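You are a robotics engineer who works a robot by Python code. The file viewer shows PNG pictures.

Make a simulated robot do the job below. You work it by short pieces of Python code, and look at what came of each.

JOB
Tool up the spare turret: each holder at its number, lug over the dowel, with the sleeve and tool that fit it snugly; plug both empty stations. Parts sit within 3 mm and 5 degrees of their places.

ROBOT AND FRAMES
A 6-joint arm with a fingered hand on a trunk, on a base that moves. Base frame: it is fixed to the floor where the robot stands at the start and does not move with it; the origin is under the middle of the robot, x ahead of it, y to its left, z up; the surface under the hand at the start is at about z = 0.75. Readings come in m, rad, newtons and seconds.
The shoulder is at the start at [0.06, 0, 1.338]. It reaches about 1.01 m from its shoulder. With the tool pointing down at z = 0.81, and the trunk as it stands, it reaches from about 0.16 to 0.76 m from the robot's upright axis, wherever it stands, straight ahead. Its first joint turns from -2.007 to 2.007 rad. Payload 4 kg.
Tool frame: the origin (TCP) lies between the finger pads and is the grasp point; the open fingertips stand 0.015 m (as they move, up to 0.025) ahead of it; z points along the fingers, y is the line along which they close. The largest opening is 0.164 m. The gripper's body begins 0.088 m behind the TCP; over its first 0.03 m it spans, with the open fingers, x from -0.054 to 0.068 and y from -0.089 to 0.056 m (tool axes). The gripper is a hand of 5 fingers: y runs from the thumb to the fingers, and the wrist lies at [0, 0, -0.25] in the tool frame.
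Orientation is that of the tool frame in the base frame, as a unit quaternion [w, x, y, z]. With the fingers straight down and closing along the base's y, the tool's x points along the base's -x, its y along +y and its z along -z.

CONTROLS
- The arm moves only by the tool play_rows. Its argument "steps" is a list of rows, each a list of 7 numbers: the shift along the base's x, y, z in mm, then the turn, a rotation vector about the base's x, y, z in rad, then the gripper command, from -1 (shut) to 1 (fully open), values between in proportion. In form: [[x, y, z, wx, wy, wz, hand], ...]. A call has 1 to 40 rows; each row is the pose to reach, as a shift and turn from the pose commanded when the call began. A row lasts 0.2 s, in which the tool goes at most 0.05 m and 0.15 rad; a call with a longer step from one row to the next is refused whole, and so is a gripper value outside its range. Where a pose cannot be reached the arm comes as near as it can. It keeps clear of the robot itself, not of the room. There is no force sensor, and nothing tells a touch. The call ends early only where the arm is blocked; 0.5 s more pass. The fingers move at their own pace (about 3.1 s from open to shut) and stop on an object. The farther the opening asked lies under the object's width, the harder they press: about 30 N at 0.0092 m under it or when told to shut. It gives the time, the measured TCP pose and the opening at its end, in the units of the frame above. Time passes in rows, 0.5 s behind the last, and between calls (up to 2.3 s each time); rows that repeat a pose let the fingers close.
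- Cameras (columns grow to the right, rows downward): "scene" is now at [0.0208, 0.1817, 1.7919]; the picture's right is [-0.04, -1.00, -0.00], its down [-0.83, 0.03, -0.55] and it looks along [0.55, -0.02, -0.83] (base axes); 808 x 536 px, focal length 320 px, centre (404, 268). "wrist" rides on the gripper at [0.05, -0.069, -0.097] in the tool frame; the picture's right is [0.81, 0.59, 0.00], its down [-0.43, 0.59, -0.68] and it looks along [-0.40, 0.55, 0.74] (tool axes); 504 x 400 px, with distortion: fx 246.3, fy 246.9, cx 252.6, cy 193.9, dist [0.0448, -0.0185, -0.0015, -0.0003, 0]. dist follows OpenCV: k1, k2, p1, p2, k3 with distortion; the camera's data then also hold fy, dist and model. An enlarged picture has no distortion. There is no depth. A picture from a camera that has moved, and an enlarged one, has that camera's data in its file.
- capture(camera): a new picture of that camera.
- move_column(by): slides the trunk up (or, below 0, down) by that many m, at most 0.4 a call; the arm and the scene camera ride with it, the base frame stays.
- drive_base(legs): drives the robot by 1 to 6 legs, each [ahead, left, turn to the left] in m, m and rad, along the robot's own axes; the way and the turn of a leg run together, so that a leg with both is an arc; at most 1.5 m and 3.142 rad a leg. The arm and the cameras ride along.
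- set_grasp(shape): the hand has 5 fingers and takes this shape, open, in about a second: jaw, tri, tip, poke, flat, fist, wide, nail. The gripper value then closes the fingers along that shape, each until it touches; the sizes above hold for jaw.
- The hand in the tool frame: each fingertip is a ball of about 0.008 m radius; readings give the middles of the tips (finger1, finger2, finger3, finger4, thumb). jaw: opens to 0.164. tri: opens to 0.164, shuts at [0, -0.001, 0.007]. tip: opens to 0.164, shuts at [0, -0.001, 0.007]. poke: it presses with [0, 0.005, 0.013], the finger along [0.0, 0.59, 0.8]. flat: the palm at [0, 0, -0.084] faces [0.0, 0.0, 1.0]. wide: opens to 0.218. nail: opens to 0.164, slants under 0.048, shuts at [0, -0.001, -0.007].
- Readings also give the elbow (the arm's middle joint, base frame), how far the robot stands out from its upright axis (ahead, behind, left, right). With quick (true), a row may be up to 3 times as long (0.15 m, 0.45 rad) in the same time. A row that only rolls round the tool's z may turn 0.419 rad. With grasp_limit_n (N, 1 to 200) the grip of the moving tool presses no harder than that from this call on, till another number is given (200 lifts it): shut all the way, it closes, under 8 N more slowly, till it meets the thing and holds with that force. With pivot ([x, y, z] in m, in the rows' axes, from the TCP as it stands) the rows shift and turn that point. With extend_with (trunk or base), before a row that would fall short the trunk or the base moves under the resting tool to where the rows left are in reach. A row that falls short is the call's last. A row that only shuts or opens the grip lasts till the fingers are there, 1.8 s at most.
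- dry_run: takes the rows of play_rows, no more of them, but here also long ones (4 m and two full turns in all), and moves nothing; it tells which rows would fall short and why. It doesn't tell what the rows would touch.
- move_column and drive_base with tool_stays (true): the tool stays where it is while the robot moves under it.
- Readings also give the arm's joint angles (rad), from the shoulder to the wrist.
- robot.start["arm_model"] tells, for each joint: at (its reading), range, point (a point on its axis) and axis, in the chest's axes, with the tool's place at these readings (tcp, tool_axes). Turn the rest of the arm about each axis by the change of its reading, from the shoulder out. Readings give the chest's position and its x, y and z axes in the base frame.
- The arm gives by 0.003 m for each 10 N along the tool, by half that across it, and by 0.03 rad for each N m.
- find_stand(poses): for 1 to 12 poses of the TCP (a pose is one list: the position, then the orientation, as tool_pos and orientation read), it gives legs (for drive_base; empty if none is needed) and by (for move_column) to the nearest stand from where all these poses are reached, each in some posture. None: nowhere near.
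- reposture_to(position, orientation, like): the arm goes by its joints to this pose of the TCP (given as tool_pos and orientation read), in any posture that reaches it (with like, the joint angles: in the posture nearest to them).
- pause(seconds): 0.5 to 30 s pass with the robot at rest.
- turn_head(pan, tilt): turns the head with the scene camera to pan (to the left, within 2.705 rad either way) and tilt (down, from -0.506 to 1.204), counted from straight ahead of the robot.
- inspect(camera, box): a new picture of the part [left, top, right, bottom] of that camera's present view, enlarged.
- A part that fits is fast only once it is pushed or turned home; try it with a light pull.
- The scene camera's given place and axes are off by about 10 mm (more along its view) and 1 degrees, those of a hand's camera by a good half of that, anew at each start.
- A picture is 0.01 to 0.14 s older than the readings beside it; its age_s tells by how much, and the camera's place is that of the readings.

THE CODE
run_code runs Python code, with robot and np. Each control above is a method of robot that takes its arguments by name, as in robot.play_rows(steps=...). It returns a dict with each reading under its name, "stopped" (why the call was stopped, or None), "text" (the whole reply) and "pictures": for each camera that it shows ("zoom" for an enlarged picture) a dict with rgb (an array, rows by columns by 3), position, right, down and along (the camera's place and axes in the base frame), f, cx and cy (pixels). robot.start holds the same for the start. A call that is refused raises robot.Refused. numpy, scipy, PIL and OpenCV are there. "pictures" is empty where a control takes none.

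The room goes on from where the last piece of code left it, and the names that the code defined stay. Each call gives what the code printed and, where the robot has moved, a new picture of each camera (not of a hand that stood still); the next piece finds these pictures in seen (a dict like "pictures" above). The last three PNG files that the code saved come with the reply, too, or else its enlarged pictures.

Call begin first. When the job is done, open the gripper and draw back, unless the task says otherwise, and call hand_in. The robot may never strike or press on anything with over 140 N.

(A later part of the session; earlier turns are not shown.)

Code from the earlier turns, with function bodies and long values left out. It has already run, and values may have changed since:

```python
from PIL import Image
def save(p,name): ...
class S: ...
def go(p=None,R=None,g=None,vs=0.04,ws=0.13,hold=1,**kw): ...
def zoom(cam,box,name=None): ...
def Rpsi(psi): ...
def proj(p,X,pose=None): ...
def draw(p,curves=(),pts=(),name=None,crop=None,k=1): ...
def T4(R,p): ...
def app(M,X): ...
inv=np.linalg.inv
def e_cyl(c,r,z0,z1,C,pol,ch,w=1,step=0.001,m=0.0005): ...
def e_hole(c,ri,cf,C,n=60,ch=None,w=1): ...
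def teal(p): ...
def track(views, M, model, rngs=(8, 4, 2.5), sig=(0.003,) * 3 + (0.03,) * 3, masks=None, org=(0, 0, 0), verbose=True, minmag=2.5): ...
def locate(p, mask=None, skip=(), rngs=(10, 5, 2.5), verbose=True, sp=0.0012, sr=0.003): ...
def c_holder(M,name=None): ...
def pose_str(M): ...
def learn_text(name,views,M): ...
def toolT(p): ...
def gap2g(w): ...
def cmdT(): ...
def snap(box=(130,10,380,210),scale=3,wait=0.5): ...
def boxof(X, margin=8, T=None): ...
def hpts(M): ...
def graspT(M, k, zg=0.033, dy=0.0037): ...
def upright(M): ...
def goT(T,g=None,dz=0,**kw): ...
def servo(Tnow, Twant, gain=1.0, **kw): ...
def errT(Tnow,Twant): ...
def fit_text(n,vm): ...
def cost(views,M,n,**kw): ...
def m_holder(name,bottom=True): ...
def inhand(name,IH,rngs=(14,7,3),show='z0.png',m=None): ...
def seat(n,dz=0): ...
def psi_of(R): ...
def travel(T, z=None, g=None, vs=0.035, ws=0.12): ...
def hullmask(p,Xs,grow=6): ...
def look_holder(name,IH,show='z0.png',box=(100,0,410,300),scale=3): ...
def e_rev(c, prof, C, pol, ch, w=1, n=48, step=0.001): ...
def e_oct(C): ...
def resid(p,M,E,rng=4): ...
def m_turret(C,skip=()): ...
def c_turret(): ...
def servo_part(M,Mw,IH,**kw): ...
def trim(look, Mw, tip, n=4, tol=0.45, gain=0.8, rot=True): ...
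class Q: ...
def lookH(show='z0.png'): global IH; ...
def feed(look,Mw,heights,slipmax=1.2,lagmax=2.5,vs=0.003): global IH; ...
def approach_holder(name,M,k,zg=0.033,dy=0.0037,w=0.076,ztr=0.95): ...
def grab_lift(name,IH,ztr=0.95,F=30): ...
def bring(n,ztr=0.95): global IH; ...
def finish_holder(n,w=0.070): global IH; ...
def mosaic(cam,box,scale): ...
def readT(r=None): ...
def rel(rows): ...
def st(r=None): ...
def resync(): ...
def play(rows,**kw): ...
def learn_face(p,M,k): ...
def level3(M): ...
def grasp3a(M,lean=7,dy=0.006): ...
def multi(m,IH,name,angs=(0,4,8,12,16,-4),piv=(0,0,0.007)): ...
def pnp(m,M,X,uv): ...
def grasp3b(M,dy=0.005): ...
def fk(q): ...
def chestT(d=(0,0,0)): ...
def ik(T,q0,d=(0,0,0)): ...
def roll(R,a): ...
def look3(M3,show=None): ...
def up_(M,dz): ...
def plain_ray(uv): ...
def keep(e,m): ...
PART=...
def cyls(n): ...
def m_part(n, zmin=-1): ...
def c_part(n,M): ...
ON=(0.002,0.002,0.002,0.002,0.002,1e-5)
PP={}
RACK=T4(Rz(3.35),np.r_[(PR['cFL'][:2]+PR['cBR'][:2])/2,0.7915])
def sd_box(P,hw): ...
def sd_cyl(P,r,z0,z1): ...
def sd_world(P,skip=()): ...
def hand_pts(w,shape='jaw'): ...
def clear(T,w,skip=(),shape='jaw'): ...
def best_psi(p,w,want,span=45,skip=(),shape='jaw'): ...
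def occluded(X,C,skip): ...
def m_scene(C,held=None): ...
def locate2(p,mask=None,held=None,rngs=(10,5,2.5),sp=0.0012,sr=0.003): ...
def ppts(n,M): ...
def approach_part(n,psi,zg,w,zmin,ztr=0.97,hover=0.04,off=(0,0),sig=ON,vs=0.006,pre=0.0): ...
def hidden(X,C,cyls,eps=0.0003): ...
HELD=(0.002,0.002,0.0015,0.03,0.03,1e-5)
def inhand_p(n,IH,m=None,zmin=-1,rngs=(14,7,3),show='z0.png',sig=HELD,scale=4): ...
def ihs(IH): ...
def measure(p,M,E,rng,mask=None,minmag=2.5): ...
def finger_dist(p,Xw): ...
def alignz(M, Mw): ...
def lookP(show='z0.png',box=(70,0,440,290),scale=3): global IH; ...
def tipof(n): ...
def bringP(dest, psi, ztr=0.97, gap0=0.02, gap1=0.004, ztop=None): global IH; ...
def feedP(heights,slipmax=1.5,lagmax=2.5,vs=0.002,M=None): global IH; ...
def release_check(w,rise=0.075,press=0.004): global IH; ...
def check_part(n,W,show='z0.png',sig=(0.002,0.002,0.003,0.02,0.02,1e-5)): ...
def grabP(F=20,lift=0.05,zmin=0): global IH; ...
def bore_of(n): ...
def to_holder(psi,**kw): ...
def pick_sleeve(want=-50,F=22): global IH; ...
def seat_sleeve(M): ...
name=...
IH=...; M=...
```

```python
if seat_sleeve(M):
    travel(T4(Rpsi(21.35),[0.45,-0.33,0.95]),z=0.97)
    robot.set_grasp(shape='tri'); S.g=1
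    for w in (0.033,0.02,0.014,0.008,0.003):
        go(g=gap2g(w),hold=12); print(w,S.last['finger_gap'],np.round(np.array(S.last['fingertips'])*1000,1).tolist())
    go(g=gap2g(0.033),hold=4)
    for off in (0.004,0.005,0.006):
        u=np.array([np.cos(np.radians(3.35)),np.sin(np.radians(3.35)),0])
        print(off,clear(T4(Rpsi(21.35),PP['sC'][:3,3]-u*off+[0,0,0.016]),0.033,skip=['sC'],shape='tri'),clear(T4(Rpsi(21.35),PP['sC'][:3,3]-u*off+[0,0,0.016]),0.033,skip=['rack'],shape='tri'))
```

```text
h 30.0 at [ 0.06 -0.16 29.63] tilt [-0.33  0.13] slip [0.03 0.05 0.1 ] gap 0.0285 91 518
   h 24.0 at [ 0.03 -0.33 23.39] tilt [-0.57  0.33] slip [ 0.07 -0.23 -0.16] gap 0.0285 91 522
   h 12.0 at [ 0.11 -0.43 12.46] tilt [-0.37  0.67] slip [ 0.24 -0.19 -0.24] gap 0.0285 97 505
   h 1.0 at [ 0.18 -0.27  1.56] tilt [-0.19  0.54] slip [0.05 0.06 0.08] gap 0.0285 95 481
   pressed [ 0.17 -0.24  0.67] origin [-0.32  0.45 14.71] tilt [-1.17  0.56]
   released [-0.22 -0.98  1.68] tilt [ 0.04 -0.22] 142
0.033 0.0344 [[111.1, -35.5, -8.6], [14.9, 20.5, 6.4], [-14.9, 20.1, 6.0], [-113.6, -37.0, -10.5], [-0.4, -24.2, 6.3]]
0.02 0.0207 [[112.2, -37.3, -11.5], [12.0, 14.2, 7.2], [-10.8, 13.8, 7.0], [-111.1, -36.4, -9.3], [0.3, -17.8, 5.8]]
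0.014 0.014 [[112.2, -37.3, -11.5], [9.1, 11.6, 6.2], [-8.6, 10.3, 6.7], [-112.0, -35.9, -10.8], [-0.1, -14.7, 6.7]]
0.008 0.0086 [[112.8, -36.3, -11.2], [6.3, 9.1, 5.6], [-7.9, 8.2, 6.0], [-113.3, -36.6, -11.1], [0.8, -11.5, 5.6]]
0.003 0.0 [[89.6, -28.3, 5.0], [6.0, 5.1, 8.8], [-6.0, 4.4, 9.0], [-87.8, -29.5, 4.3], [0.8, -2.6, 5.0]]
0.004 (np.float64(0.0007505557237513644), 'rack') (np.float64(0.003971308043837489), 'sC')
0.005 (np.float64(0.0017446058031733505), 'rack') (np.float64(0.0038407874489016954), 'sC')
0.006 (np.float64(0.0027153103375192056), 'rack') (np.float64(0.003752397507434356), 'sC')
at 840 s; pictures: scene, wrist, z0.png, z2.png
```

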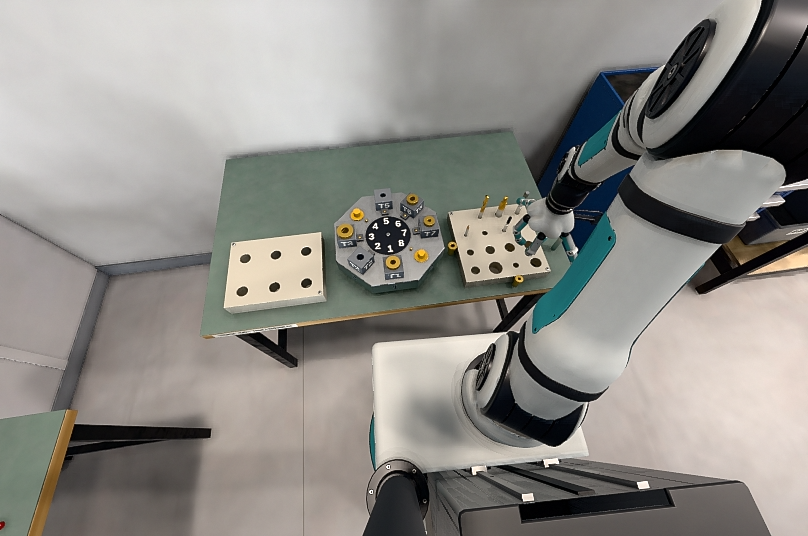

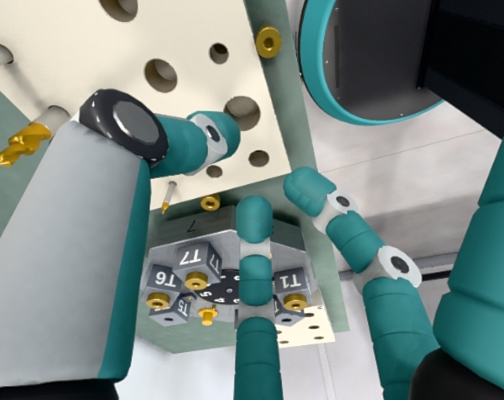

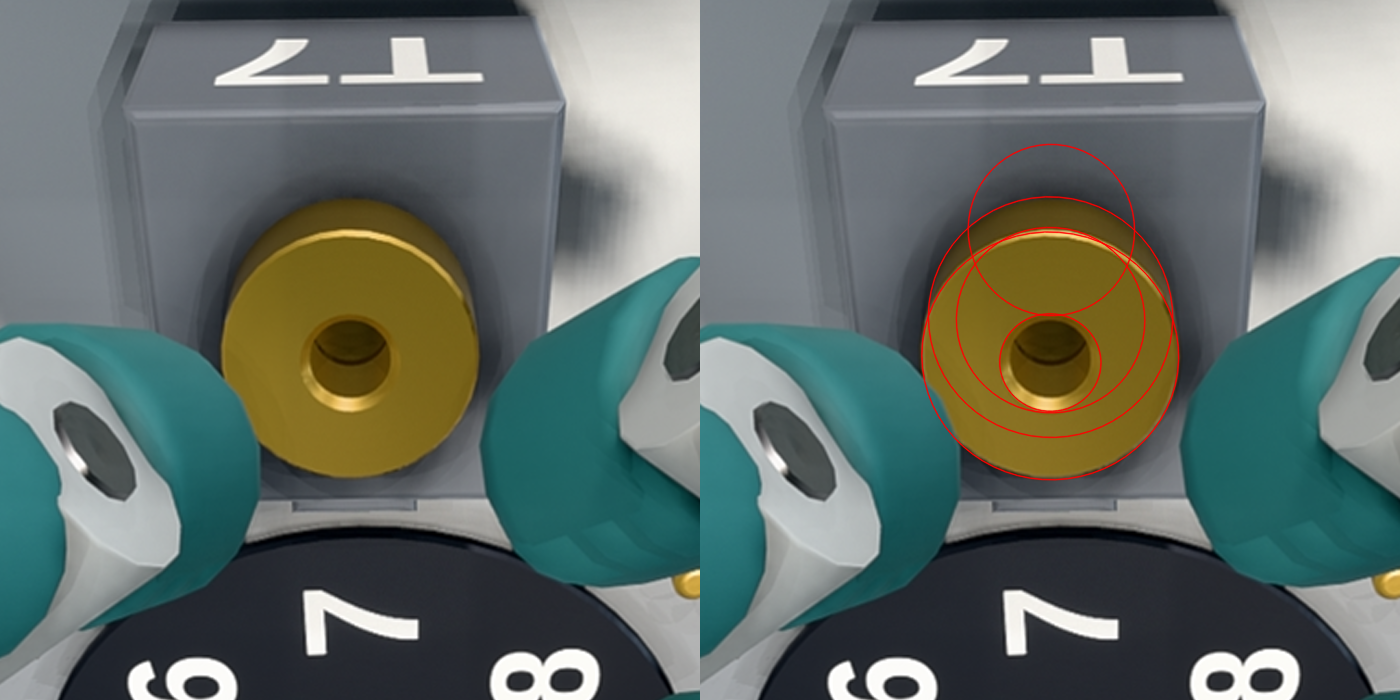

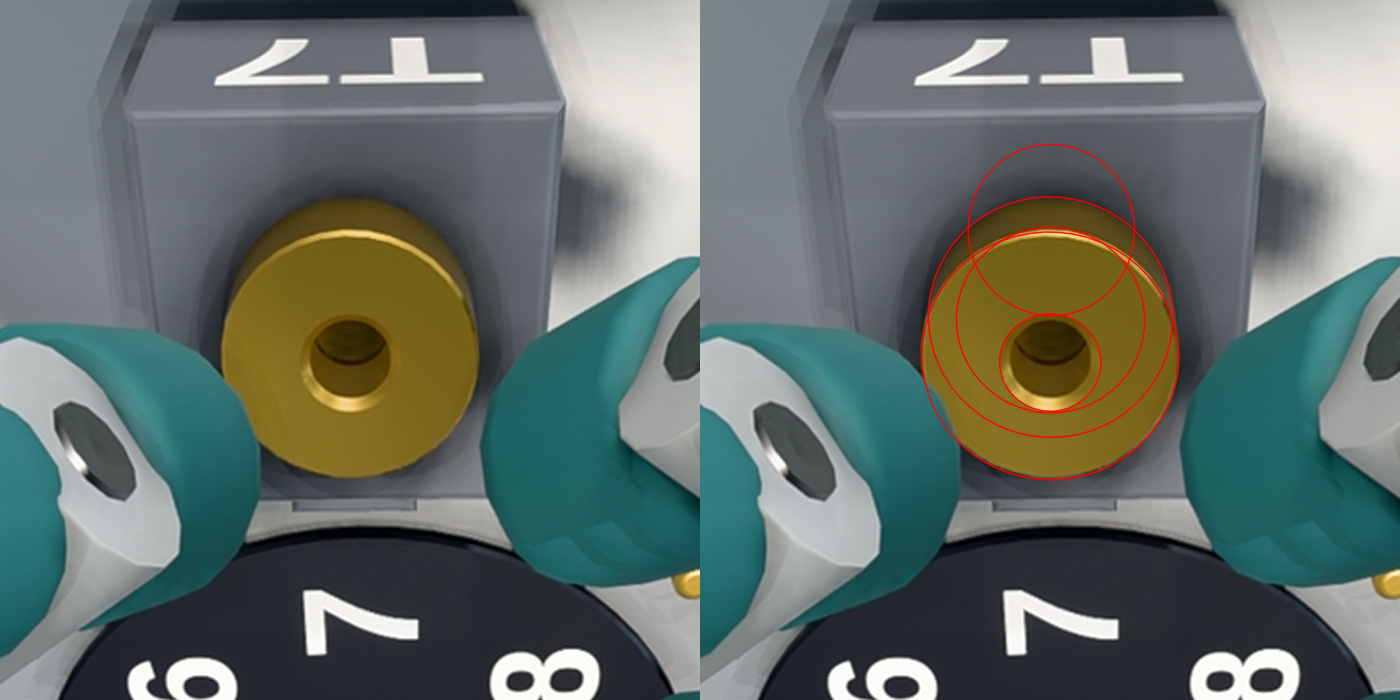

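```python
import inspect as _ins
p=zoom('scene',(250,120,650,420),'z0.png')
w=robot.capture(camera='wrist')['pictures']['wrist']; save(w,'z1.png')
print(S.p,psi_of(S.R),S.g,np.round(np.array(S.last['fingertips'])*1000,1))
u=np.array([np.cos(np.radians(3.35)),np.sin(np.radians(3.35)),0])
for off in (0.003,0.0045,0.0055):
  for w_ in (0.031,0.033,0.035):
    T=T4(Rpsi(21.35),PP['sC'][:3,3]-u*off+[0,0,0.016]); print(off,w_,clear(T,w_,skip=['sC'],shape='tri'),clear(T,w_,skip=['rack'],shape='tri'))
```

```text
[ 0.45 -0.33  0.97] 21.350000000000023 -0.5975609756097561 [[ 112.5  -37.4  -11.1]
 [  14.    19.7    6.8]
 [ -13.9   19.6    5.4]
 [-113.   -36.8  -11.1]
 [   0.   -23.5    6.8]]
0.003 0.031 (np.float64(6.454355431616612e-05), 'rack') (np.float64(0.00315084094284767), 'sC')
0.003 0.033 (np.float64(-0.00024196489504494864), 'rack') (np.float64(0.0041432645052001844), 'sC')
0.003 0.035 (np.float64(-0.0005482661315910284), 'rack') (np.float64(0.00513629832896946), 'sC')
0.0045 0.031 (np.float64(0.0015546632017947194), 'rack') (np.float64(0.0029182979950956207), 'sC')
0.0045 0.033 (np.float64(0.0012474203898632588), 'rack') (np.float64(0.0039008199769038146), 'sC')
0.0045 0.035 (np.float64(0.0009402998741435617), 'rack') (np.float64(0.004884757186390254), 'sC')
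0.0055 0.031 (np.float64(0.002539507195031142), 'rack') (np.float64(0.0028177548310252404), 'sC')
0.0055 0.033 (np.float64(0.0022420652532397344), 'rack') (np.float64(0.0037912909607553634), 'sC')
0.0055 0.035 (np.float64(0.0019345882972382628), 'rack') (np.float64(0.004766970551470115), 'sC')
at 840 s; pictures: z0.png, z1.png
```

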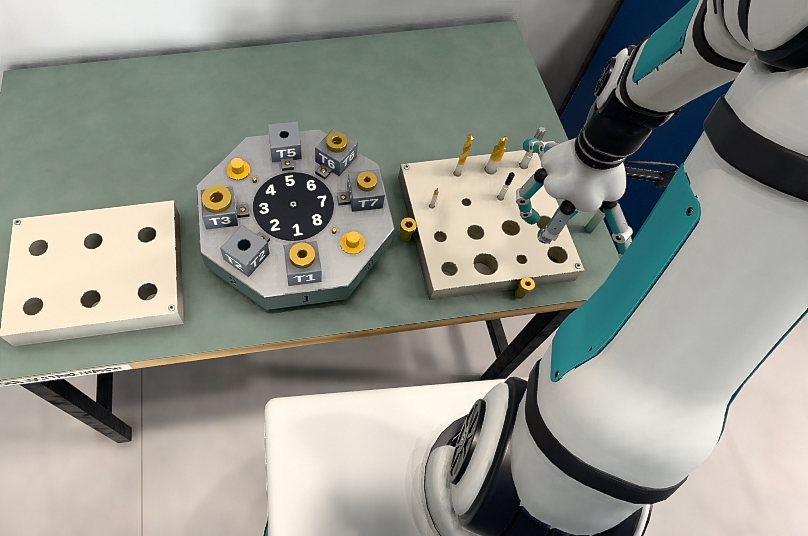

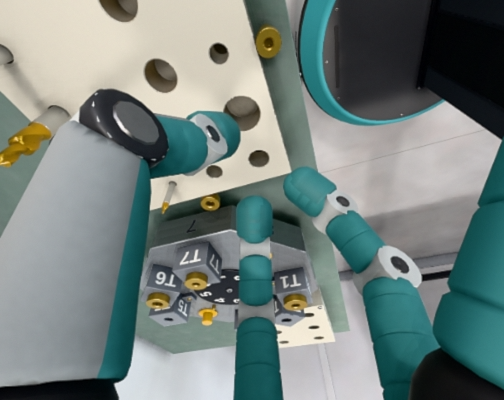

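```python
p=zoom('scene',(480,190,580,290),'z0.png')
for k,v in PP.items(): print(k,np.round(proj(p,v[:3,3])[0]))
print(RACK)
```

```text
sC [349. 427.]
sB [-14. 260.]
sA [-142.  127.]
sF [-239.   16.]
sE [-331.  358.]
sD [-594.  198.]
p1 [-534.  106.]
p2 [-181.  314.]
t1 [ 49. 220.]
t2 [251. 190.]
t3 [122. 122.]
t5 [317.  92.]
t4 [220. 106.]
t6 [538. 254.]
[[ 0.9983 -0.0584  0.      0.5721]
 [ 0.0584  0.9983  0.     -0.3111]
 [ 0.      0.      1.      0.7915]
 [ 0.      0.      0.      1.    ]]
at 840 s; pictures: z0.png
```

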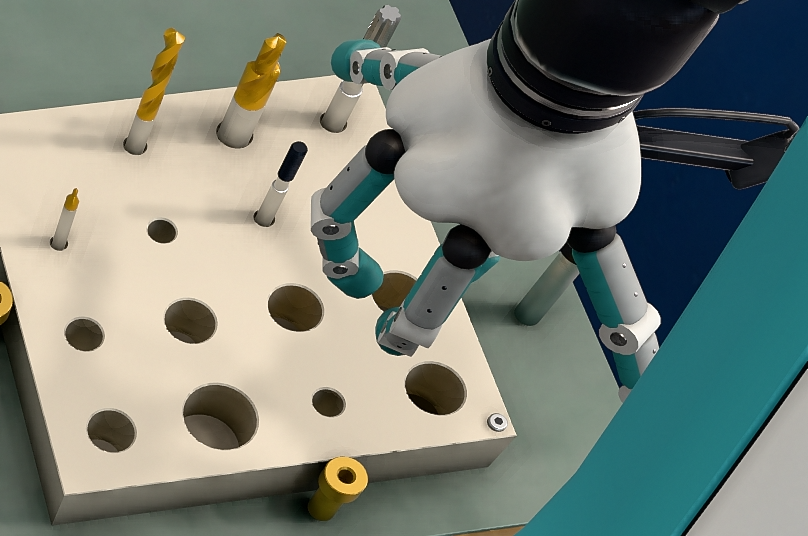

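```python
name='sC'
u=np.array([np.cos(np.radians(3.35)),np.sin(np.radians(3.35)),0])
for w_ in (0.033,0.029,0.026,0.0232,0.021):
    print(w_,[(off,round(clear(T4(Rpsi(21.35),PP['sC'][:3,3]-u*off+[0,0,0.016]),w_,skip=['sC'],shape='tri')[0]*1000,1),round(clear(T4(Rpsi(21.35),PP['sC'][:3,3]-u*off+[0,0,0.016]),w_,skip=['rack'],shape='tri')[0]*1000,1)) for off in (0.002,0.003,0.004,0.0055)])
psi=21.35; off=-u[:2]*0.0055; zg=0.009
M=PP[name]; G=lambda M:T4(Rpsi(psi),M[:3,3]+[off[0],off[1],zg+0.007])
travel(G(M),z=0.95); goT(G(M),dz=0.05,vs=0.02)
m=snap(boxof(ppts(name,M),20),3.5); M=track(m,M,m_part(name,-1),(18,9,4,3),sig=ON); print(M[:3,3],errT(toolT(m),G(M)))
draw(m,c_part(name,M),S.ms[0][1][S.inl],'z0.png',k=1.5); Mc=M
print(np.round(S.last['joints'],2) if 'joints' in S.last else S.last.keys())
```

```text
0.033 [(0.002, np.float64(-1.2), np.float64(4.4)), (0.003, np.float64(-0.2), np.float64(4.1)), (0.004, np.float64(0.8), np.float64(4.0)), (0.0055, np.float64(2.2), np.float64(3.8))]
0.029 [(0.002, np.float64(-0.6), np.float64(2.4)), (0.003, np.float64(0.4), np.float64(2.2)), (0.004, np.float64(1.4), np.float64(2.0)), (0.0055, np.float64(2.8), np.float64(1.8))]
0.026 [(0.002, np.float64(-0.2), np.float64(0.9)), (0.003, np.float64(0.8), np.float64(0.7)), (0.004, np.float64(1.8), np.float64(0.5)), (0.0055, np.float64(3.3), np.float64(0.4))]
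0.0232 [(0.002, np.float64(0.3), np.float64(-0.5)), (0.003, np.float64(1.3), np.float64(-0.7)), (0.004, np.float64(2.3), np.float64(-0.8)), (0.0055, np.float64(3.7), np.float64(-1.0))]
0.021 [(0.002, np.float64(0.6), np.float64(-1.6)), (0.003, np.float64(1.6), np.float64(-1.8)), (0.004, np.float64(2.6), np.float64(-1.9)), (0.0055, np.float64(4.0), np.float64(-2.0))]
  fit n 204 inl 191 med 0.27 d [-0.4  -0.78  3.13] [ 0.04 -0.06  0.  ] sd [0.06 0.22 0.45] [0.1  0.09 0.  ]
[ 0.4296 -0.3464  0.7866] (array([ 1.36,  0.23, 47.63]), array([0.16, 0.08, 0.  ]))
dict_keys(['stopped', 'text', 't', 'tool_pos', 'orientation', 'finger_gap', 'shape', 'fingertips', 'joint angles', 'elbow', 'trunk travel left (down, up)', 'robot x, y, heading', 'stands out', 'chest position', 'chest axes', 'head pan, tilt', 'pictures'])
at 843 s; pictures: scene, wrist, z0.png
```

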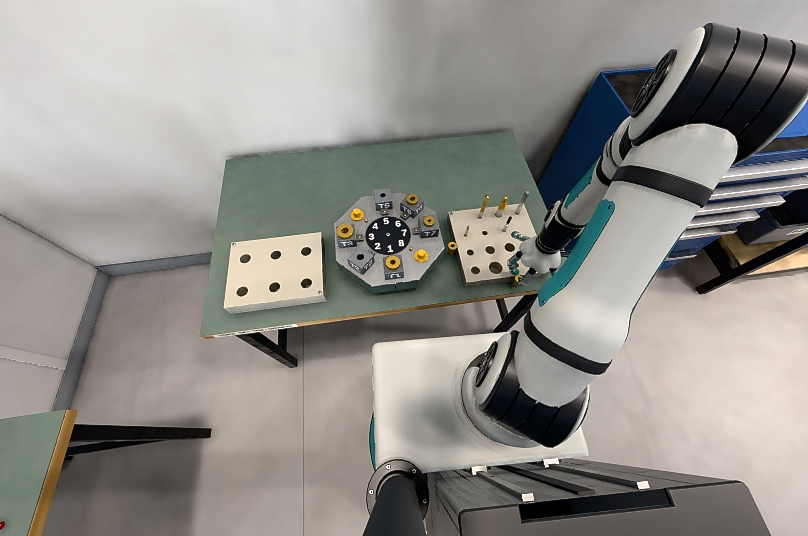

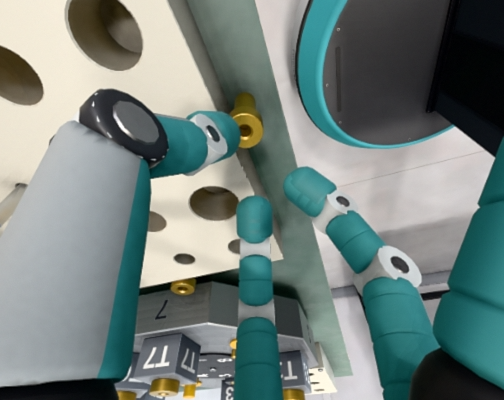

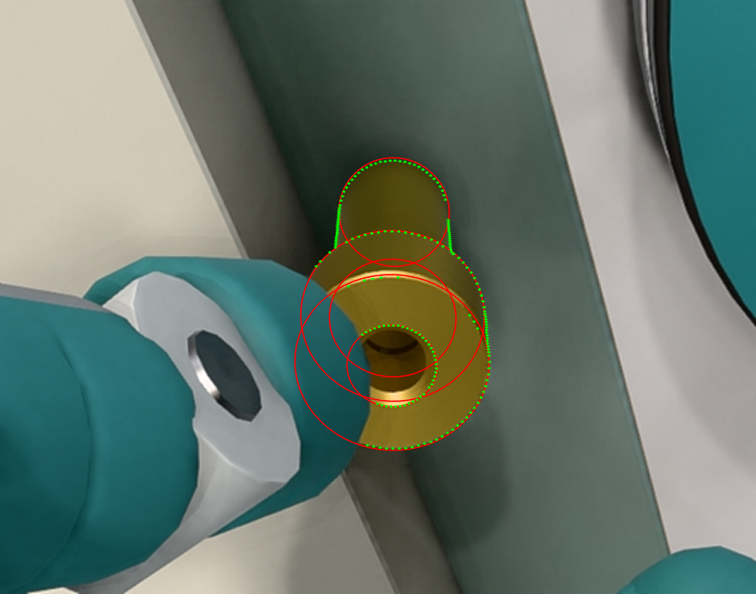

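```python
for k in ('sC','sB','sA','sE'): PART[k]['rf']=PART[k]['rb']+0.004
M=track(m,PP[name],m_part(name,-1),(18,9,4,3),sig=ON); print(M[:3,3],errT(toolT(m),G(M)))
draw(m,c_part(name,M),S.ms[0][1][S.inl],'z0.png',k=1.5)
print(np.round(S.last['joint angles'],2))
servo(toolT(m),up_(G(M),0.05)); go(S.p-[0,0,0.028],vs=0.006)
m=snap((120,20,380,260),3); M=track(m,M,m_part(name,-1),(14,7,3),sig=ON); print(M[:3,3],errT(toolT(m),G(M)))
edge=app(RACK,np.array([[-0.1316,-0.1,0],[-0.1316,0.1,0]]))
draw(m,c_part(name,M)+[edge],S.ms[0][1][S.inl],'z1.png',k=1.3)
```

```text
fit n 206 inl 188 med 0.24 d [0.07 0.35 0.74] [-0.08  0.02  0.  ] sd [0.06 0.23 0.46] [0.11 0.09 0.  ]
[ 0.4301 -0.3453  0.7842] (array([ 0.89, -0.9 , 50.02]), array([0.16, 0.08, 0.  ]))
[ 0.56  0.62  0.    2.22  0.    0.31 -2.51]
  fit n 193 inl 186 med 0.26 d [ 0.52 -0.43 -0.82] [-0.1   0.03  0.  ] sd [0.06 0.22 0.33] [0.1  0.09 0.  ]
[ 0.4306 -0.3457  0.7834] (array([ 0.64, -0.67, 20.93]), array([ 0.16,  0.11, -0.01]))
at 846 s; pictures: scene, wrist, z0.png, z1.png
```

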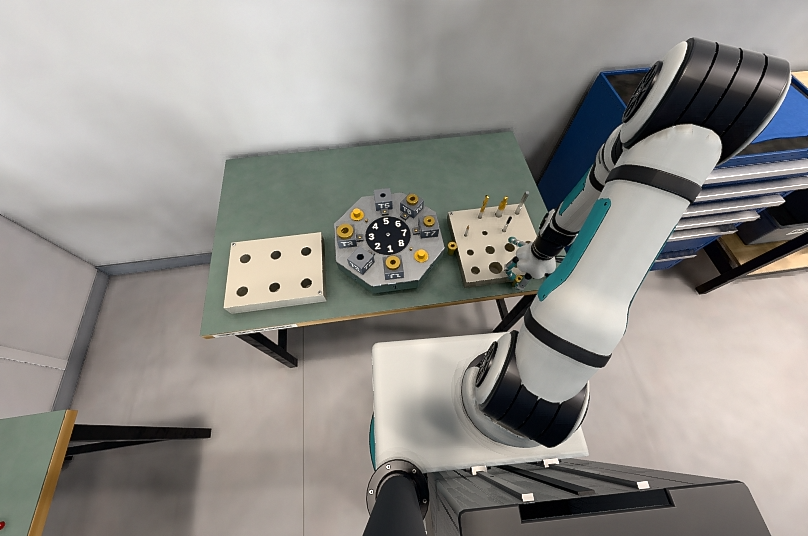

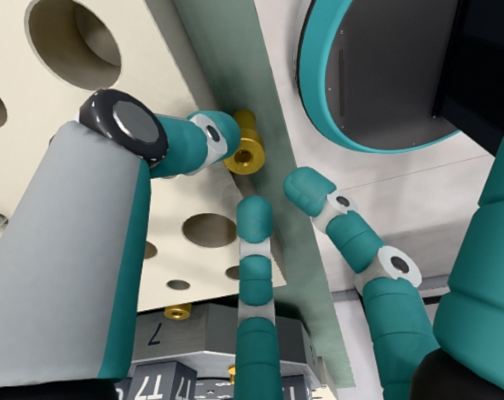

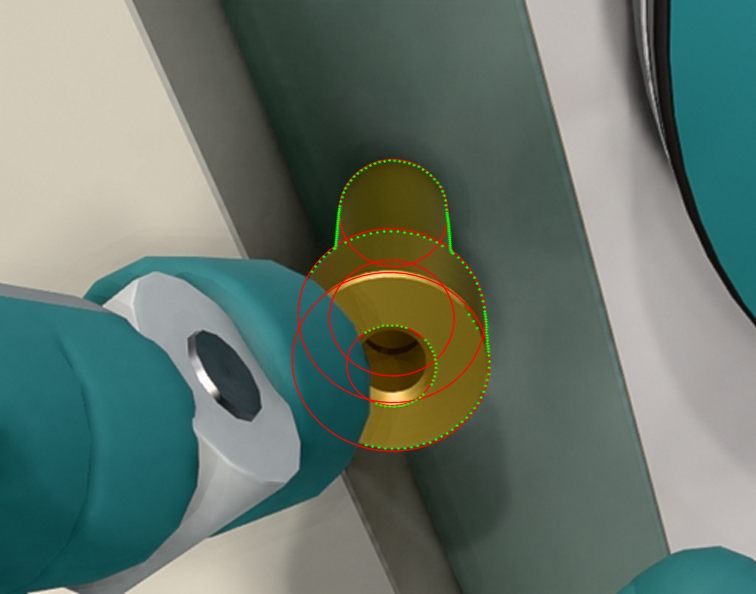

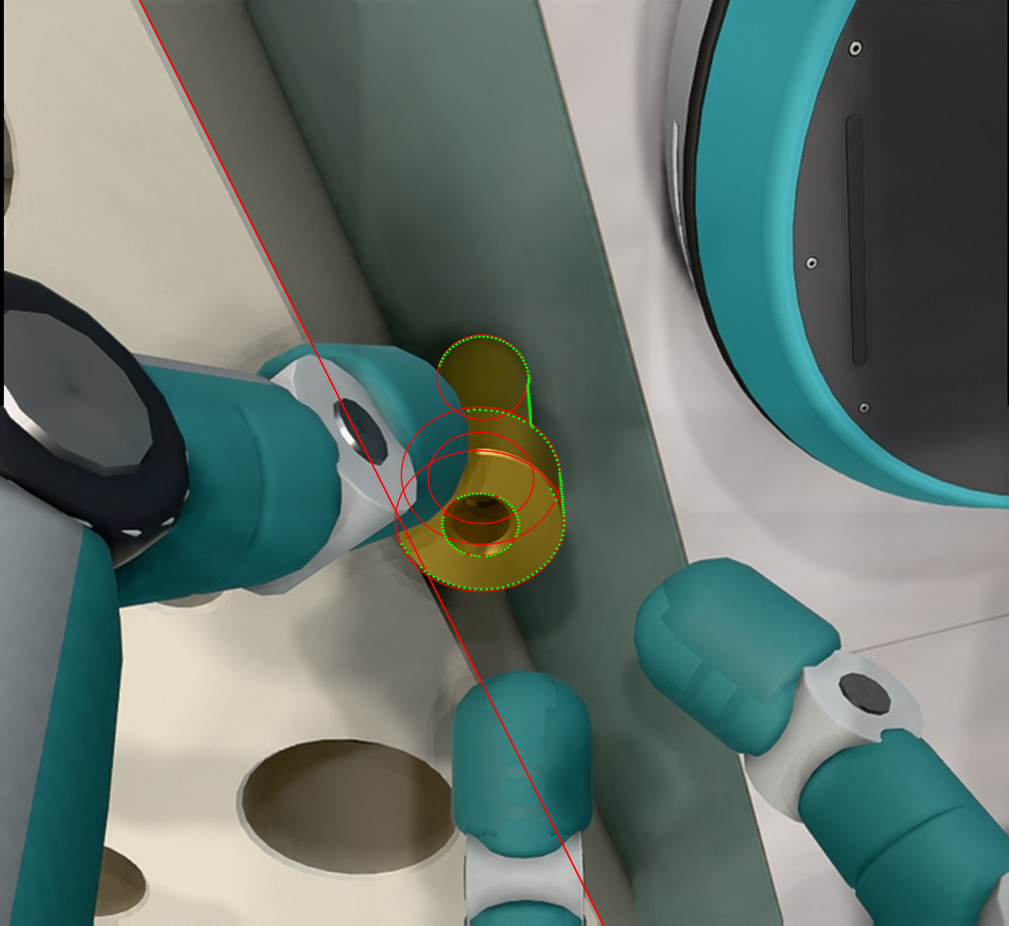

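```python
PP[name]=T4(np.eye(3),[0.4305,-0.3457,0.7835])
go(S.p+[-0.0006,0.0006,-0.012],vs=0.003)
m=snap((150,60,360,260),3.5); M=track(m,M,m_part(name,-1),(14,7,3),sig=ON); e=errT(toolT(m),G(M)); print(M[:3,3],e)
go(S.p-np.r_[e[0][:2]*0.0006,e[0][2]/1000-0.0003],vs=0.002)
m=snap((150,60,360,260),3.5); M=track(m,M,m_part(name,-1),(14,7,3),sig=ON); e=errT(toolT(m),G(M)); print(M[:3,3],e,S.p,S.last['tool_pos'],np.round(np.array(S.last['fingertips'])*1000,1).tolist())
draw(m,c_part(name,M)+[edge],S.ms[0][1][S.inl],'z1.png',k=1.3)
```

```text
fit n 198 inl 186 med 0.25 d [-0.62  0.88 -0.2 ] [-0.09  0.03  0.  ] sd [0.06 0.2  0.27] [0.11 0.09 0.  ]
[ 0.43   -0.3449  0.7832] (array([0.32, 0.37, 9.89]), array([ 0.11,  0.07, -0.01]))
  fit n 217 inl 194 med 0.21 d [-0.26 -0.14  1.03] [-0.06  0.05  0.  ] sd [0.06 0.17 0.21] [0.11 0.09 0.  ]
[ 0.4297 -0.345   0.7842] (array([-0.5 , -0.91,  1.64]), array([ 0.11,  0.07, -0.02])) [ 0.4228 -0.3447  0.7999] [0.4228, -0.3462, 0.8007] [[112.5, -37.4, -11.1], [14.0, 19.7, 6.8], [-13.9, 19.6, 5.4], [-113.0, -36.8, -11.1], [0.0, -23.5, 6.8]]
at 849 s; pictures: scene, wrist, z1.png
```

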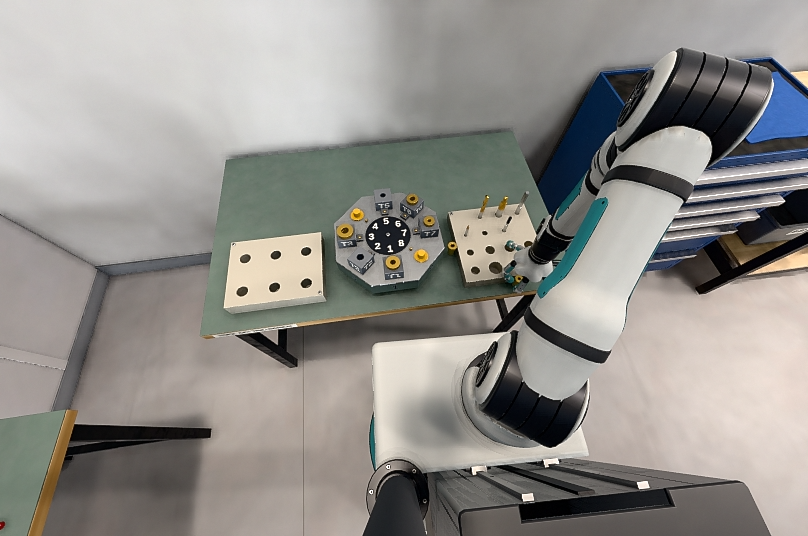

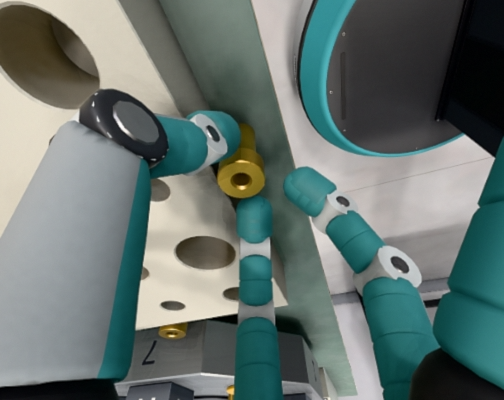

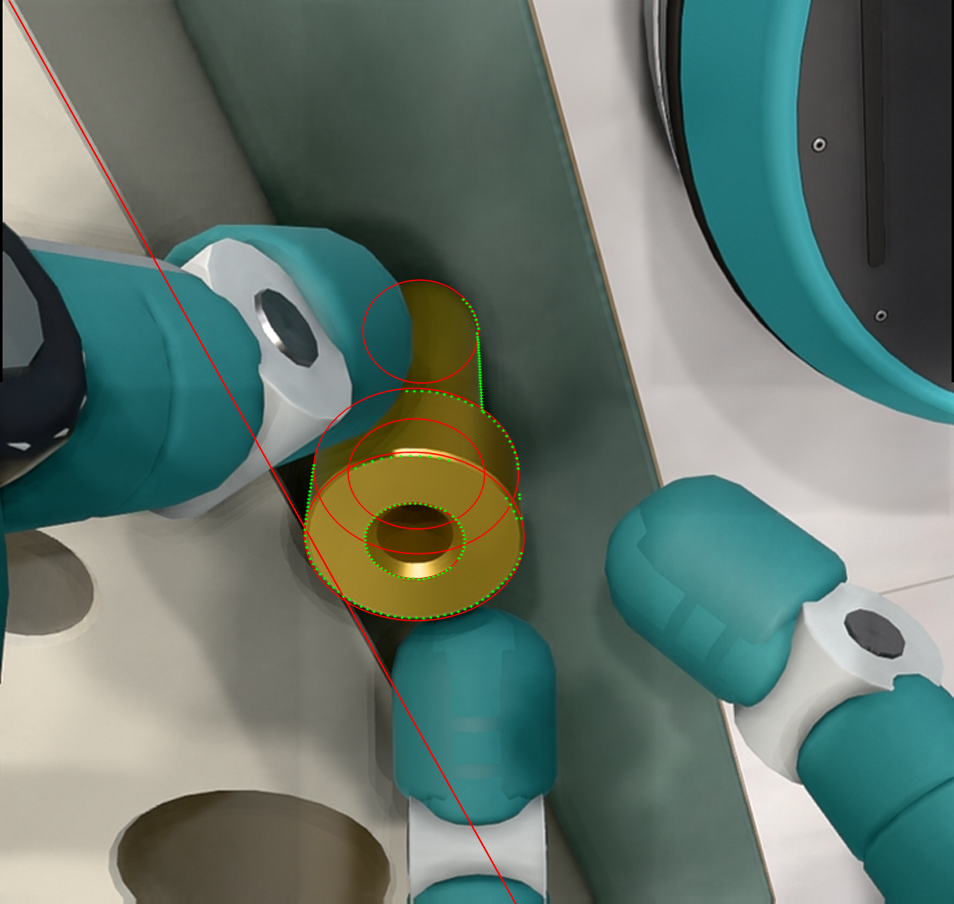

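```python
IH=inv(toolT(m))@M; print(ihs(IH))
go(S.p+[0.0010,0.0006,-0.0013],g=gap2g(0.029),hold=2)
go(S.p+[0.0012,0.0,0],hold=1)
IH,m=inhand_p(name,IH,show='z0.png',sig=ON); print(ihs(IH),S.last['finger_gap'],np.round(np.array(S.last['fingertips'])*1000,1).tolist())
```

```text
origin [-6.03 -1.07 17.64] tilt [-0.23  0.37]
  fit n 222 inl 197 med 0.26 d [-2.78 -0.73  1.58] [-0.07  0.02  0.  ] sd [0.06 0.17 0.21] [0.11 0.09 0.  ]
origin [-3.18 -0.74 16.05] tilt [-0.27  0.44] 0.0275 [[112.0, -35.6, -9.5], [12.9, 18.5, 7.2], [-12.7, 17.9, 7.5], [-113.0, -36.8, -11.1], [0.3, -21.9, 7.0]]
at 851 s; pictures: scene, wrist, z0.png
```

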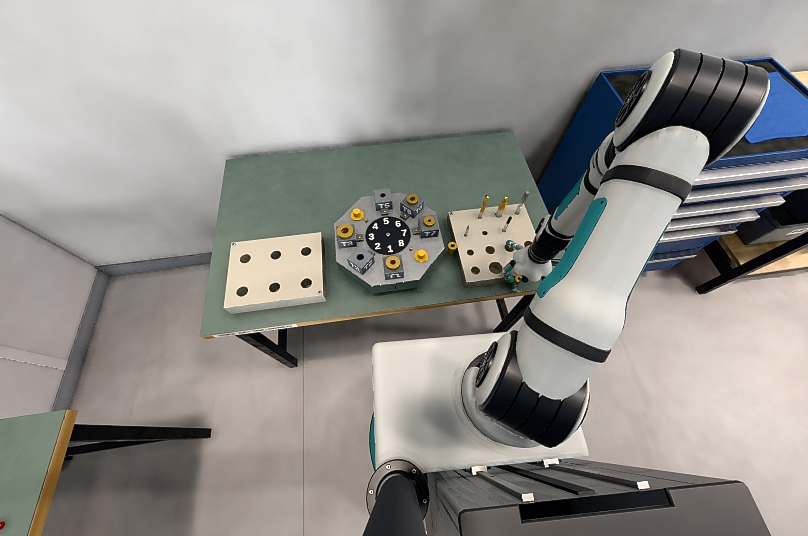

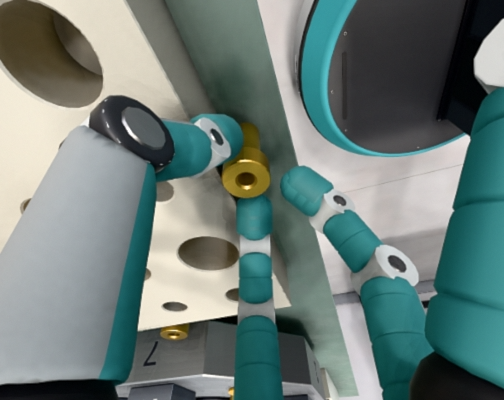

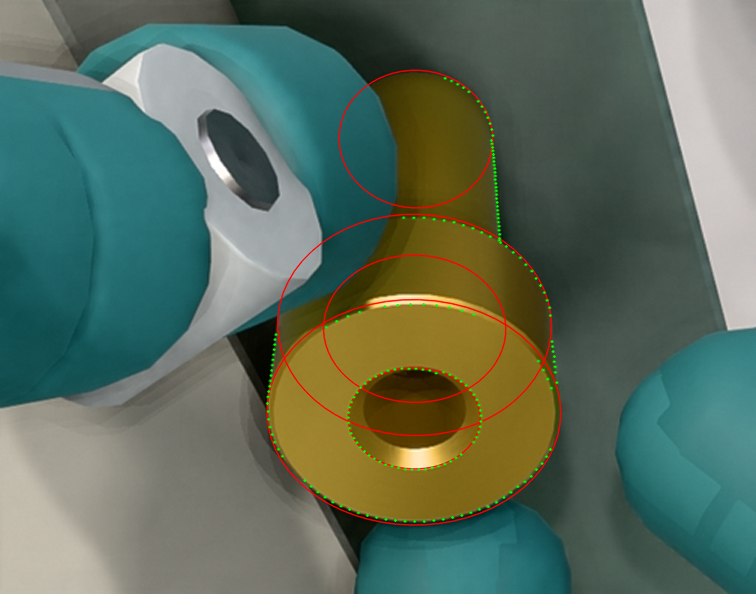

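```python
go(g=gap2g(0.014),hold=3,grasp_limit_n=12); print(S.last['finger_gap'],np.round(np.array(S.last['fingertips'])*1000,1).tolist())
IH,m=inhand_p(name,IH,show='z0.png',rngs=(18,9,4,3),sig=(0.002,0.002,0.002,0.06,0.06,1e-5)); print(ihs(IH))
```

```text
0.022 [[94.7, -30.9, 2.8], [9.0, 13.1, 4.7], [-10.2, 14.8, 6.3], [-95.8, -30.7, 2.5], [-0.1, -17.3, 6.1]]
  fit n 207 inl 195 med 0.18 d [-1.34  1.04  0.63] [-0.78  0.18  0.  ] sd [0.06 0.18 0.22] [0.17 0.12 0.  ]
origin [-2.24  0.61 15.45] tilt [-0.73  1.1 ]
at 854 s; pictures: scene, wrist, z0.png
```

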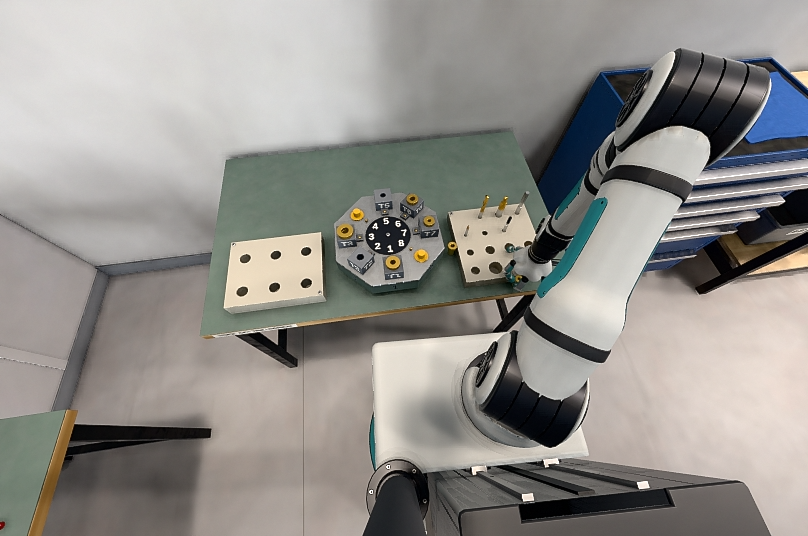

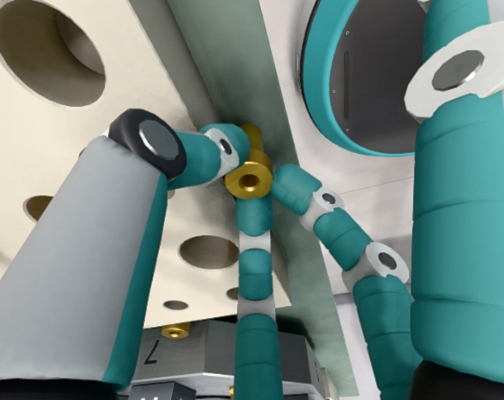

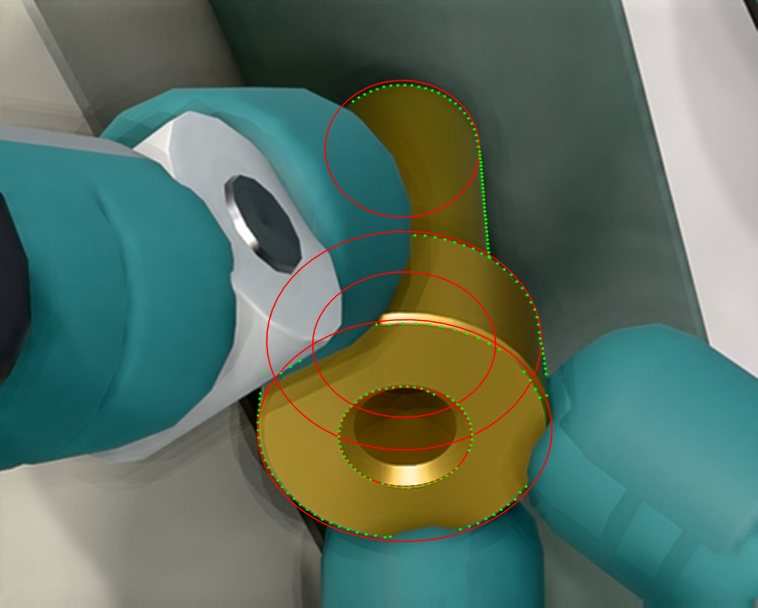

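```python
go(S.p+[-0.0005,0,0.009],vs=0.003); go(S.p+[-0.002,0,0.012],vs=0.004)
IH,m=inhand_p(name,IH,show='z0.png',rngs=(18,9,4,3),sig=(0.002,0.002,0.002,0.06,0.06,1e-5)); print(ihs(IH),S.last['finger_gap'],np.round(np.array(S.last['fingertips'])*1000,1).tolist())
```

```text
fit n 209 inl 194 med 0.18 d [ 0.07 -0.06  0.09] [-0.22  0.44 -0.  ] sd [0.06 0.18 0.21] [0.17 0.11 0.  ]
origin [-2.21  0.52 15.37] tilt [-1.21  1.15] 0.0201 [[94.7, -30.9, 2.8], [9.0, 13.1, 4.7], [-10.2, 14.4, 7.2], [-89.1, -28.8, 4.7], [-0.1, -17.3, 6.1]]
at 857 s; pictures: scene, wrist, z0.png
```

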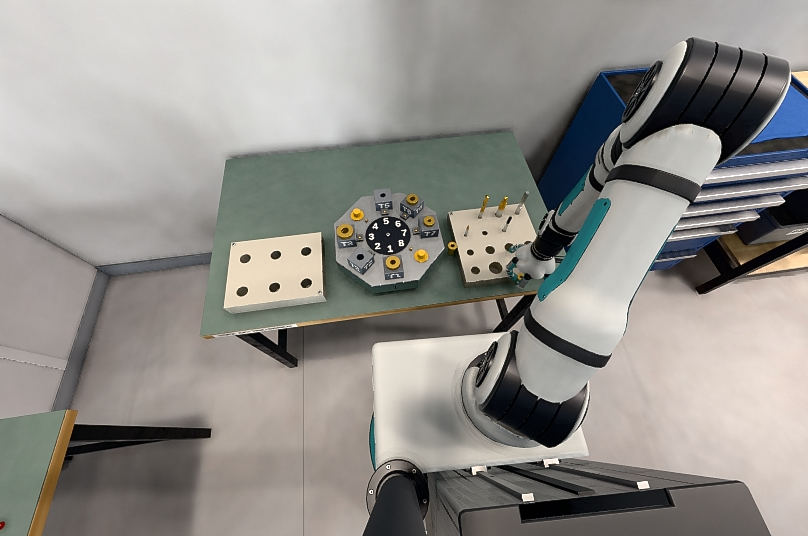

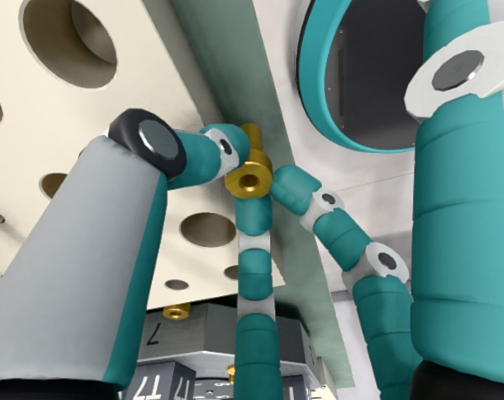

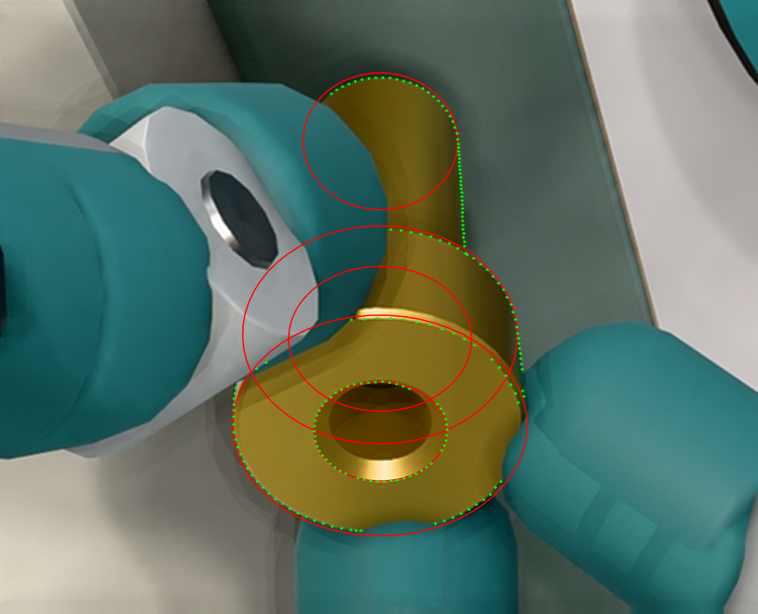

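```python
go(S.p+[0,0,0.04],vs=0.008); go(np.r_[S.p[:2],0.97],vs=0.02)
IH,m=inhand_p(name,IH,show=None); print(ihs(IH))
S.sig=HELD
r=to_holder(-231)
print(np.round(S.last['joint angles'],2),np.round(np.array(S.last['fingertips'])*1000,1).tolist())
```

```text
fit n 201 inl 181 med 0.19 d [-0.11 -0.11 -0.09] [1.67 0.   0.  ] sd [0.07 0.19 0.22] [0.17 0.12 0.  ]
origin [-2.15  0.69 15.42] tilt [-0.61 -0.41]
  clearance (np.float64(0.029372312749825193), 'T6')
  (array([0.44, 0.92, 0.66]), array([ 0.26, -1.49,  0.14])) origin [-2.24  0.87 15.07] tilt [-1.26  1.24] 170 1000
   >> tip err [ 0.47 -0.    2.14] rot [-0.06 -0.2  -0.23]
   >> tip err [ 0.3  -0.3   1.36] rot [-0.08 -0.18 -0.23]
   >> tip err [ 0.36 -0.73 -0.19] rot [-0.98  0.02 -0.23]
   >> tip err [ 0.14 -1.4   0.28] rot [-0.84  0.11 -0.23]
   >> tip err [ 0.11 -0.36 -0.5 ] rot [-0.12 -0.08 -0.2 ]
  origin [-1.91  0.77 15.58] tilt [-2.42  0.3 ] 172 945
[-0.26  0.96  0.    1.25  0.04  0.95  2.69] [[94.7, -30.9, 2.8], [8.9, 12.6, 4.7], [-10.8, 15.0, 7.1], [-89.1, -28.8, 4.7], [-0.1, -17.4, 5.7]]
at 879 s; pictures: scene, wrist, z0.png
```

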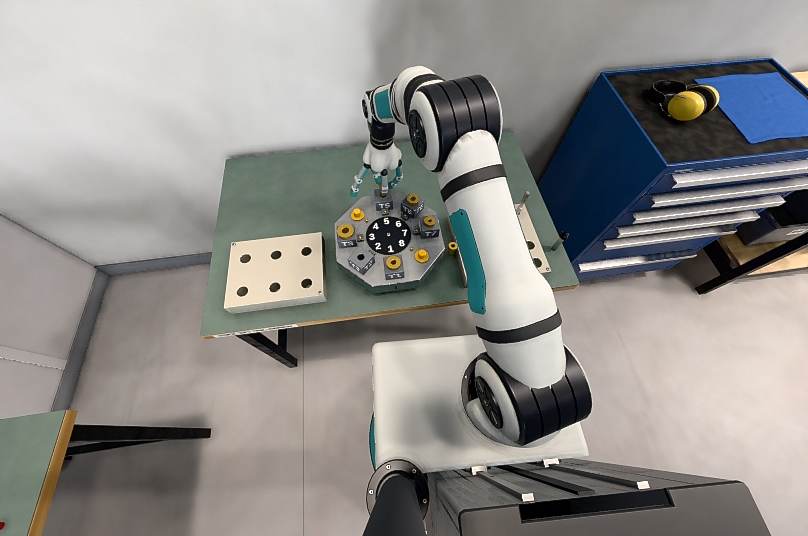

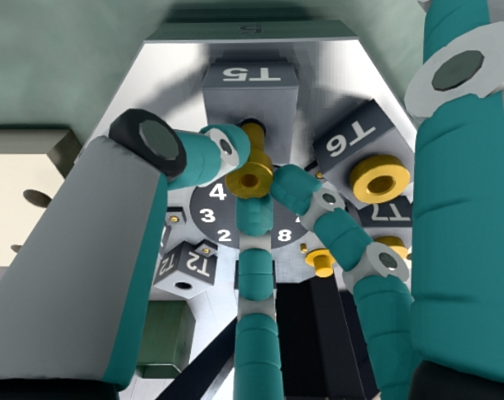

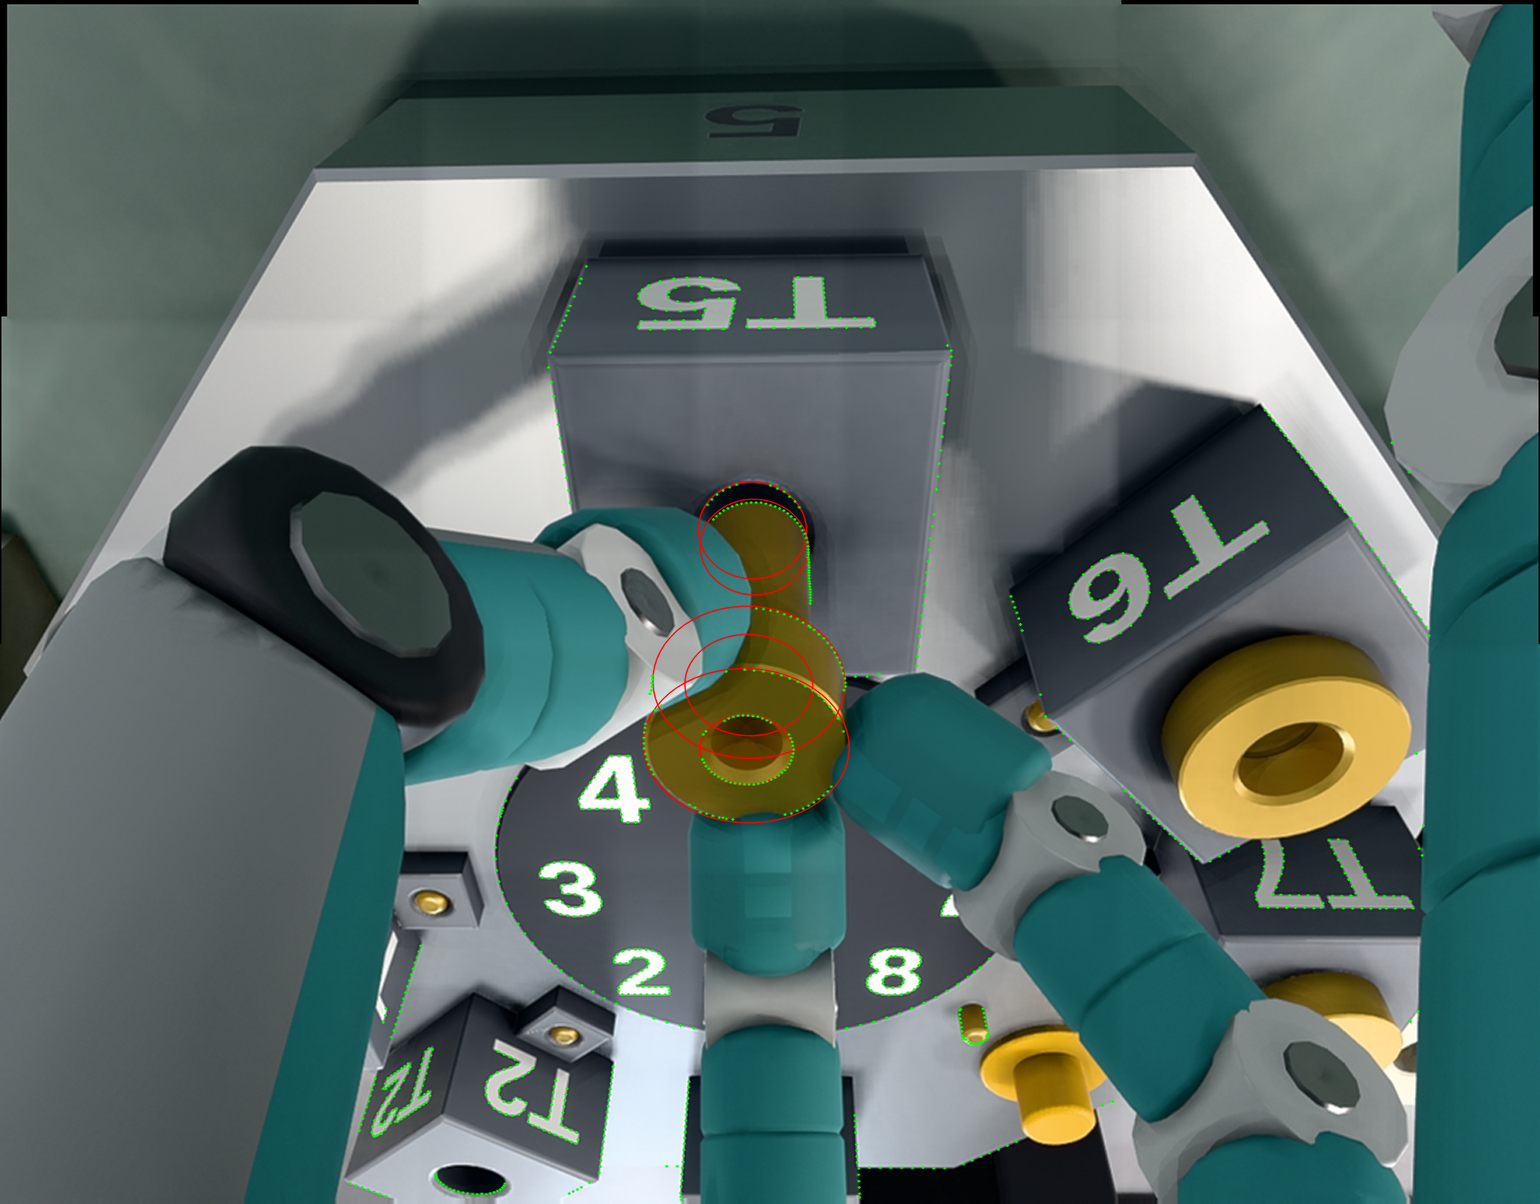

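```python
ok,M=feedP([0.030,0.024,0.012,0.001],M=r[1]); print(ok,np.round(np.array(S.last['fingertips'])*1000,1).tolist())
```

```text
h 30.0 at [-0.    0.45 29.75] tilt [-0.94  0.39] slip [ 0.17  0.04 -0.22] gap 0.0206 153 883
   h 24.0 at [ 0.1   0.71 24.1 ] tilt [-0.59  0.91] slip [-0.04 -0.17 -0.11] gap 0.0207 145 842
   h 12.0 at [-0.25  0.47 13.42] tilt [-1.1   0.86] slip [ 0.26 -0.06 -0.08] gap 0.021 116 797
   h 1.0 at [-0.08  0.4   1.03] tilt [-1.14  0.34] slip [ 0.1   0.01 -0.17] gap 0.0207 133 688
True [[94.7, -30.9, 2.8], [9.5, 12.8, 5.5], [-11.7, 15.0, 5.4], [-89.1, -28.8, 4.7], [-0.1, -17.4, 5.7]]
at 888 s; pictures: scene, wrist, z0.png
```

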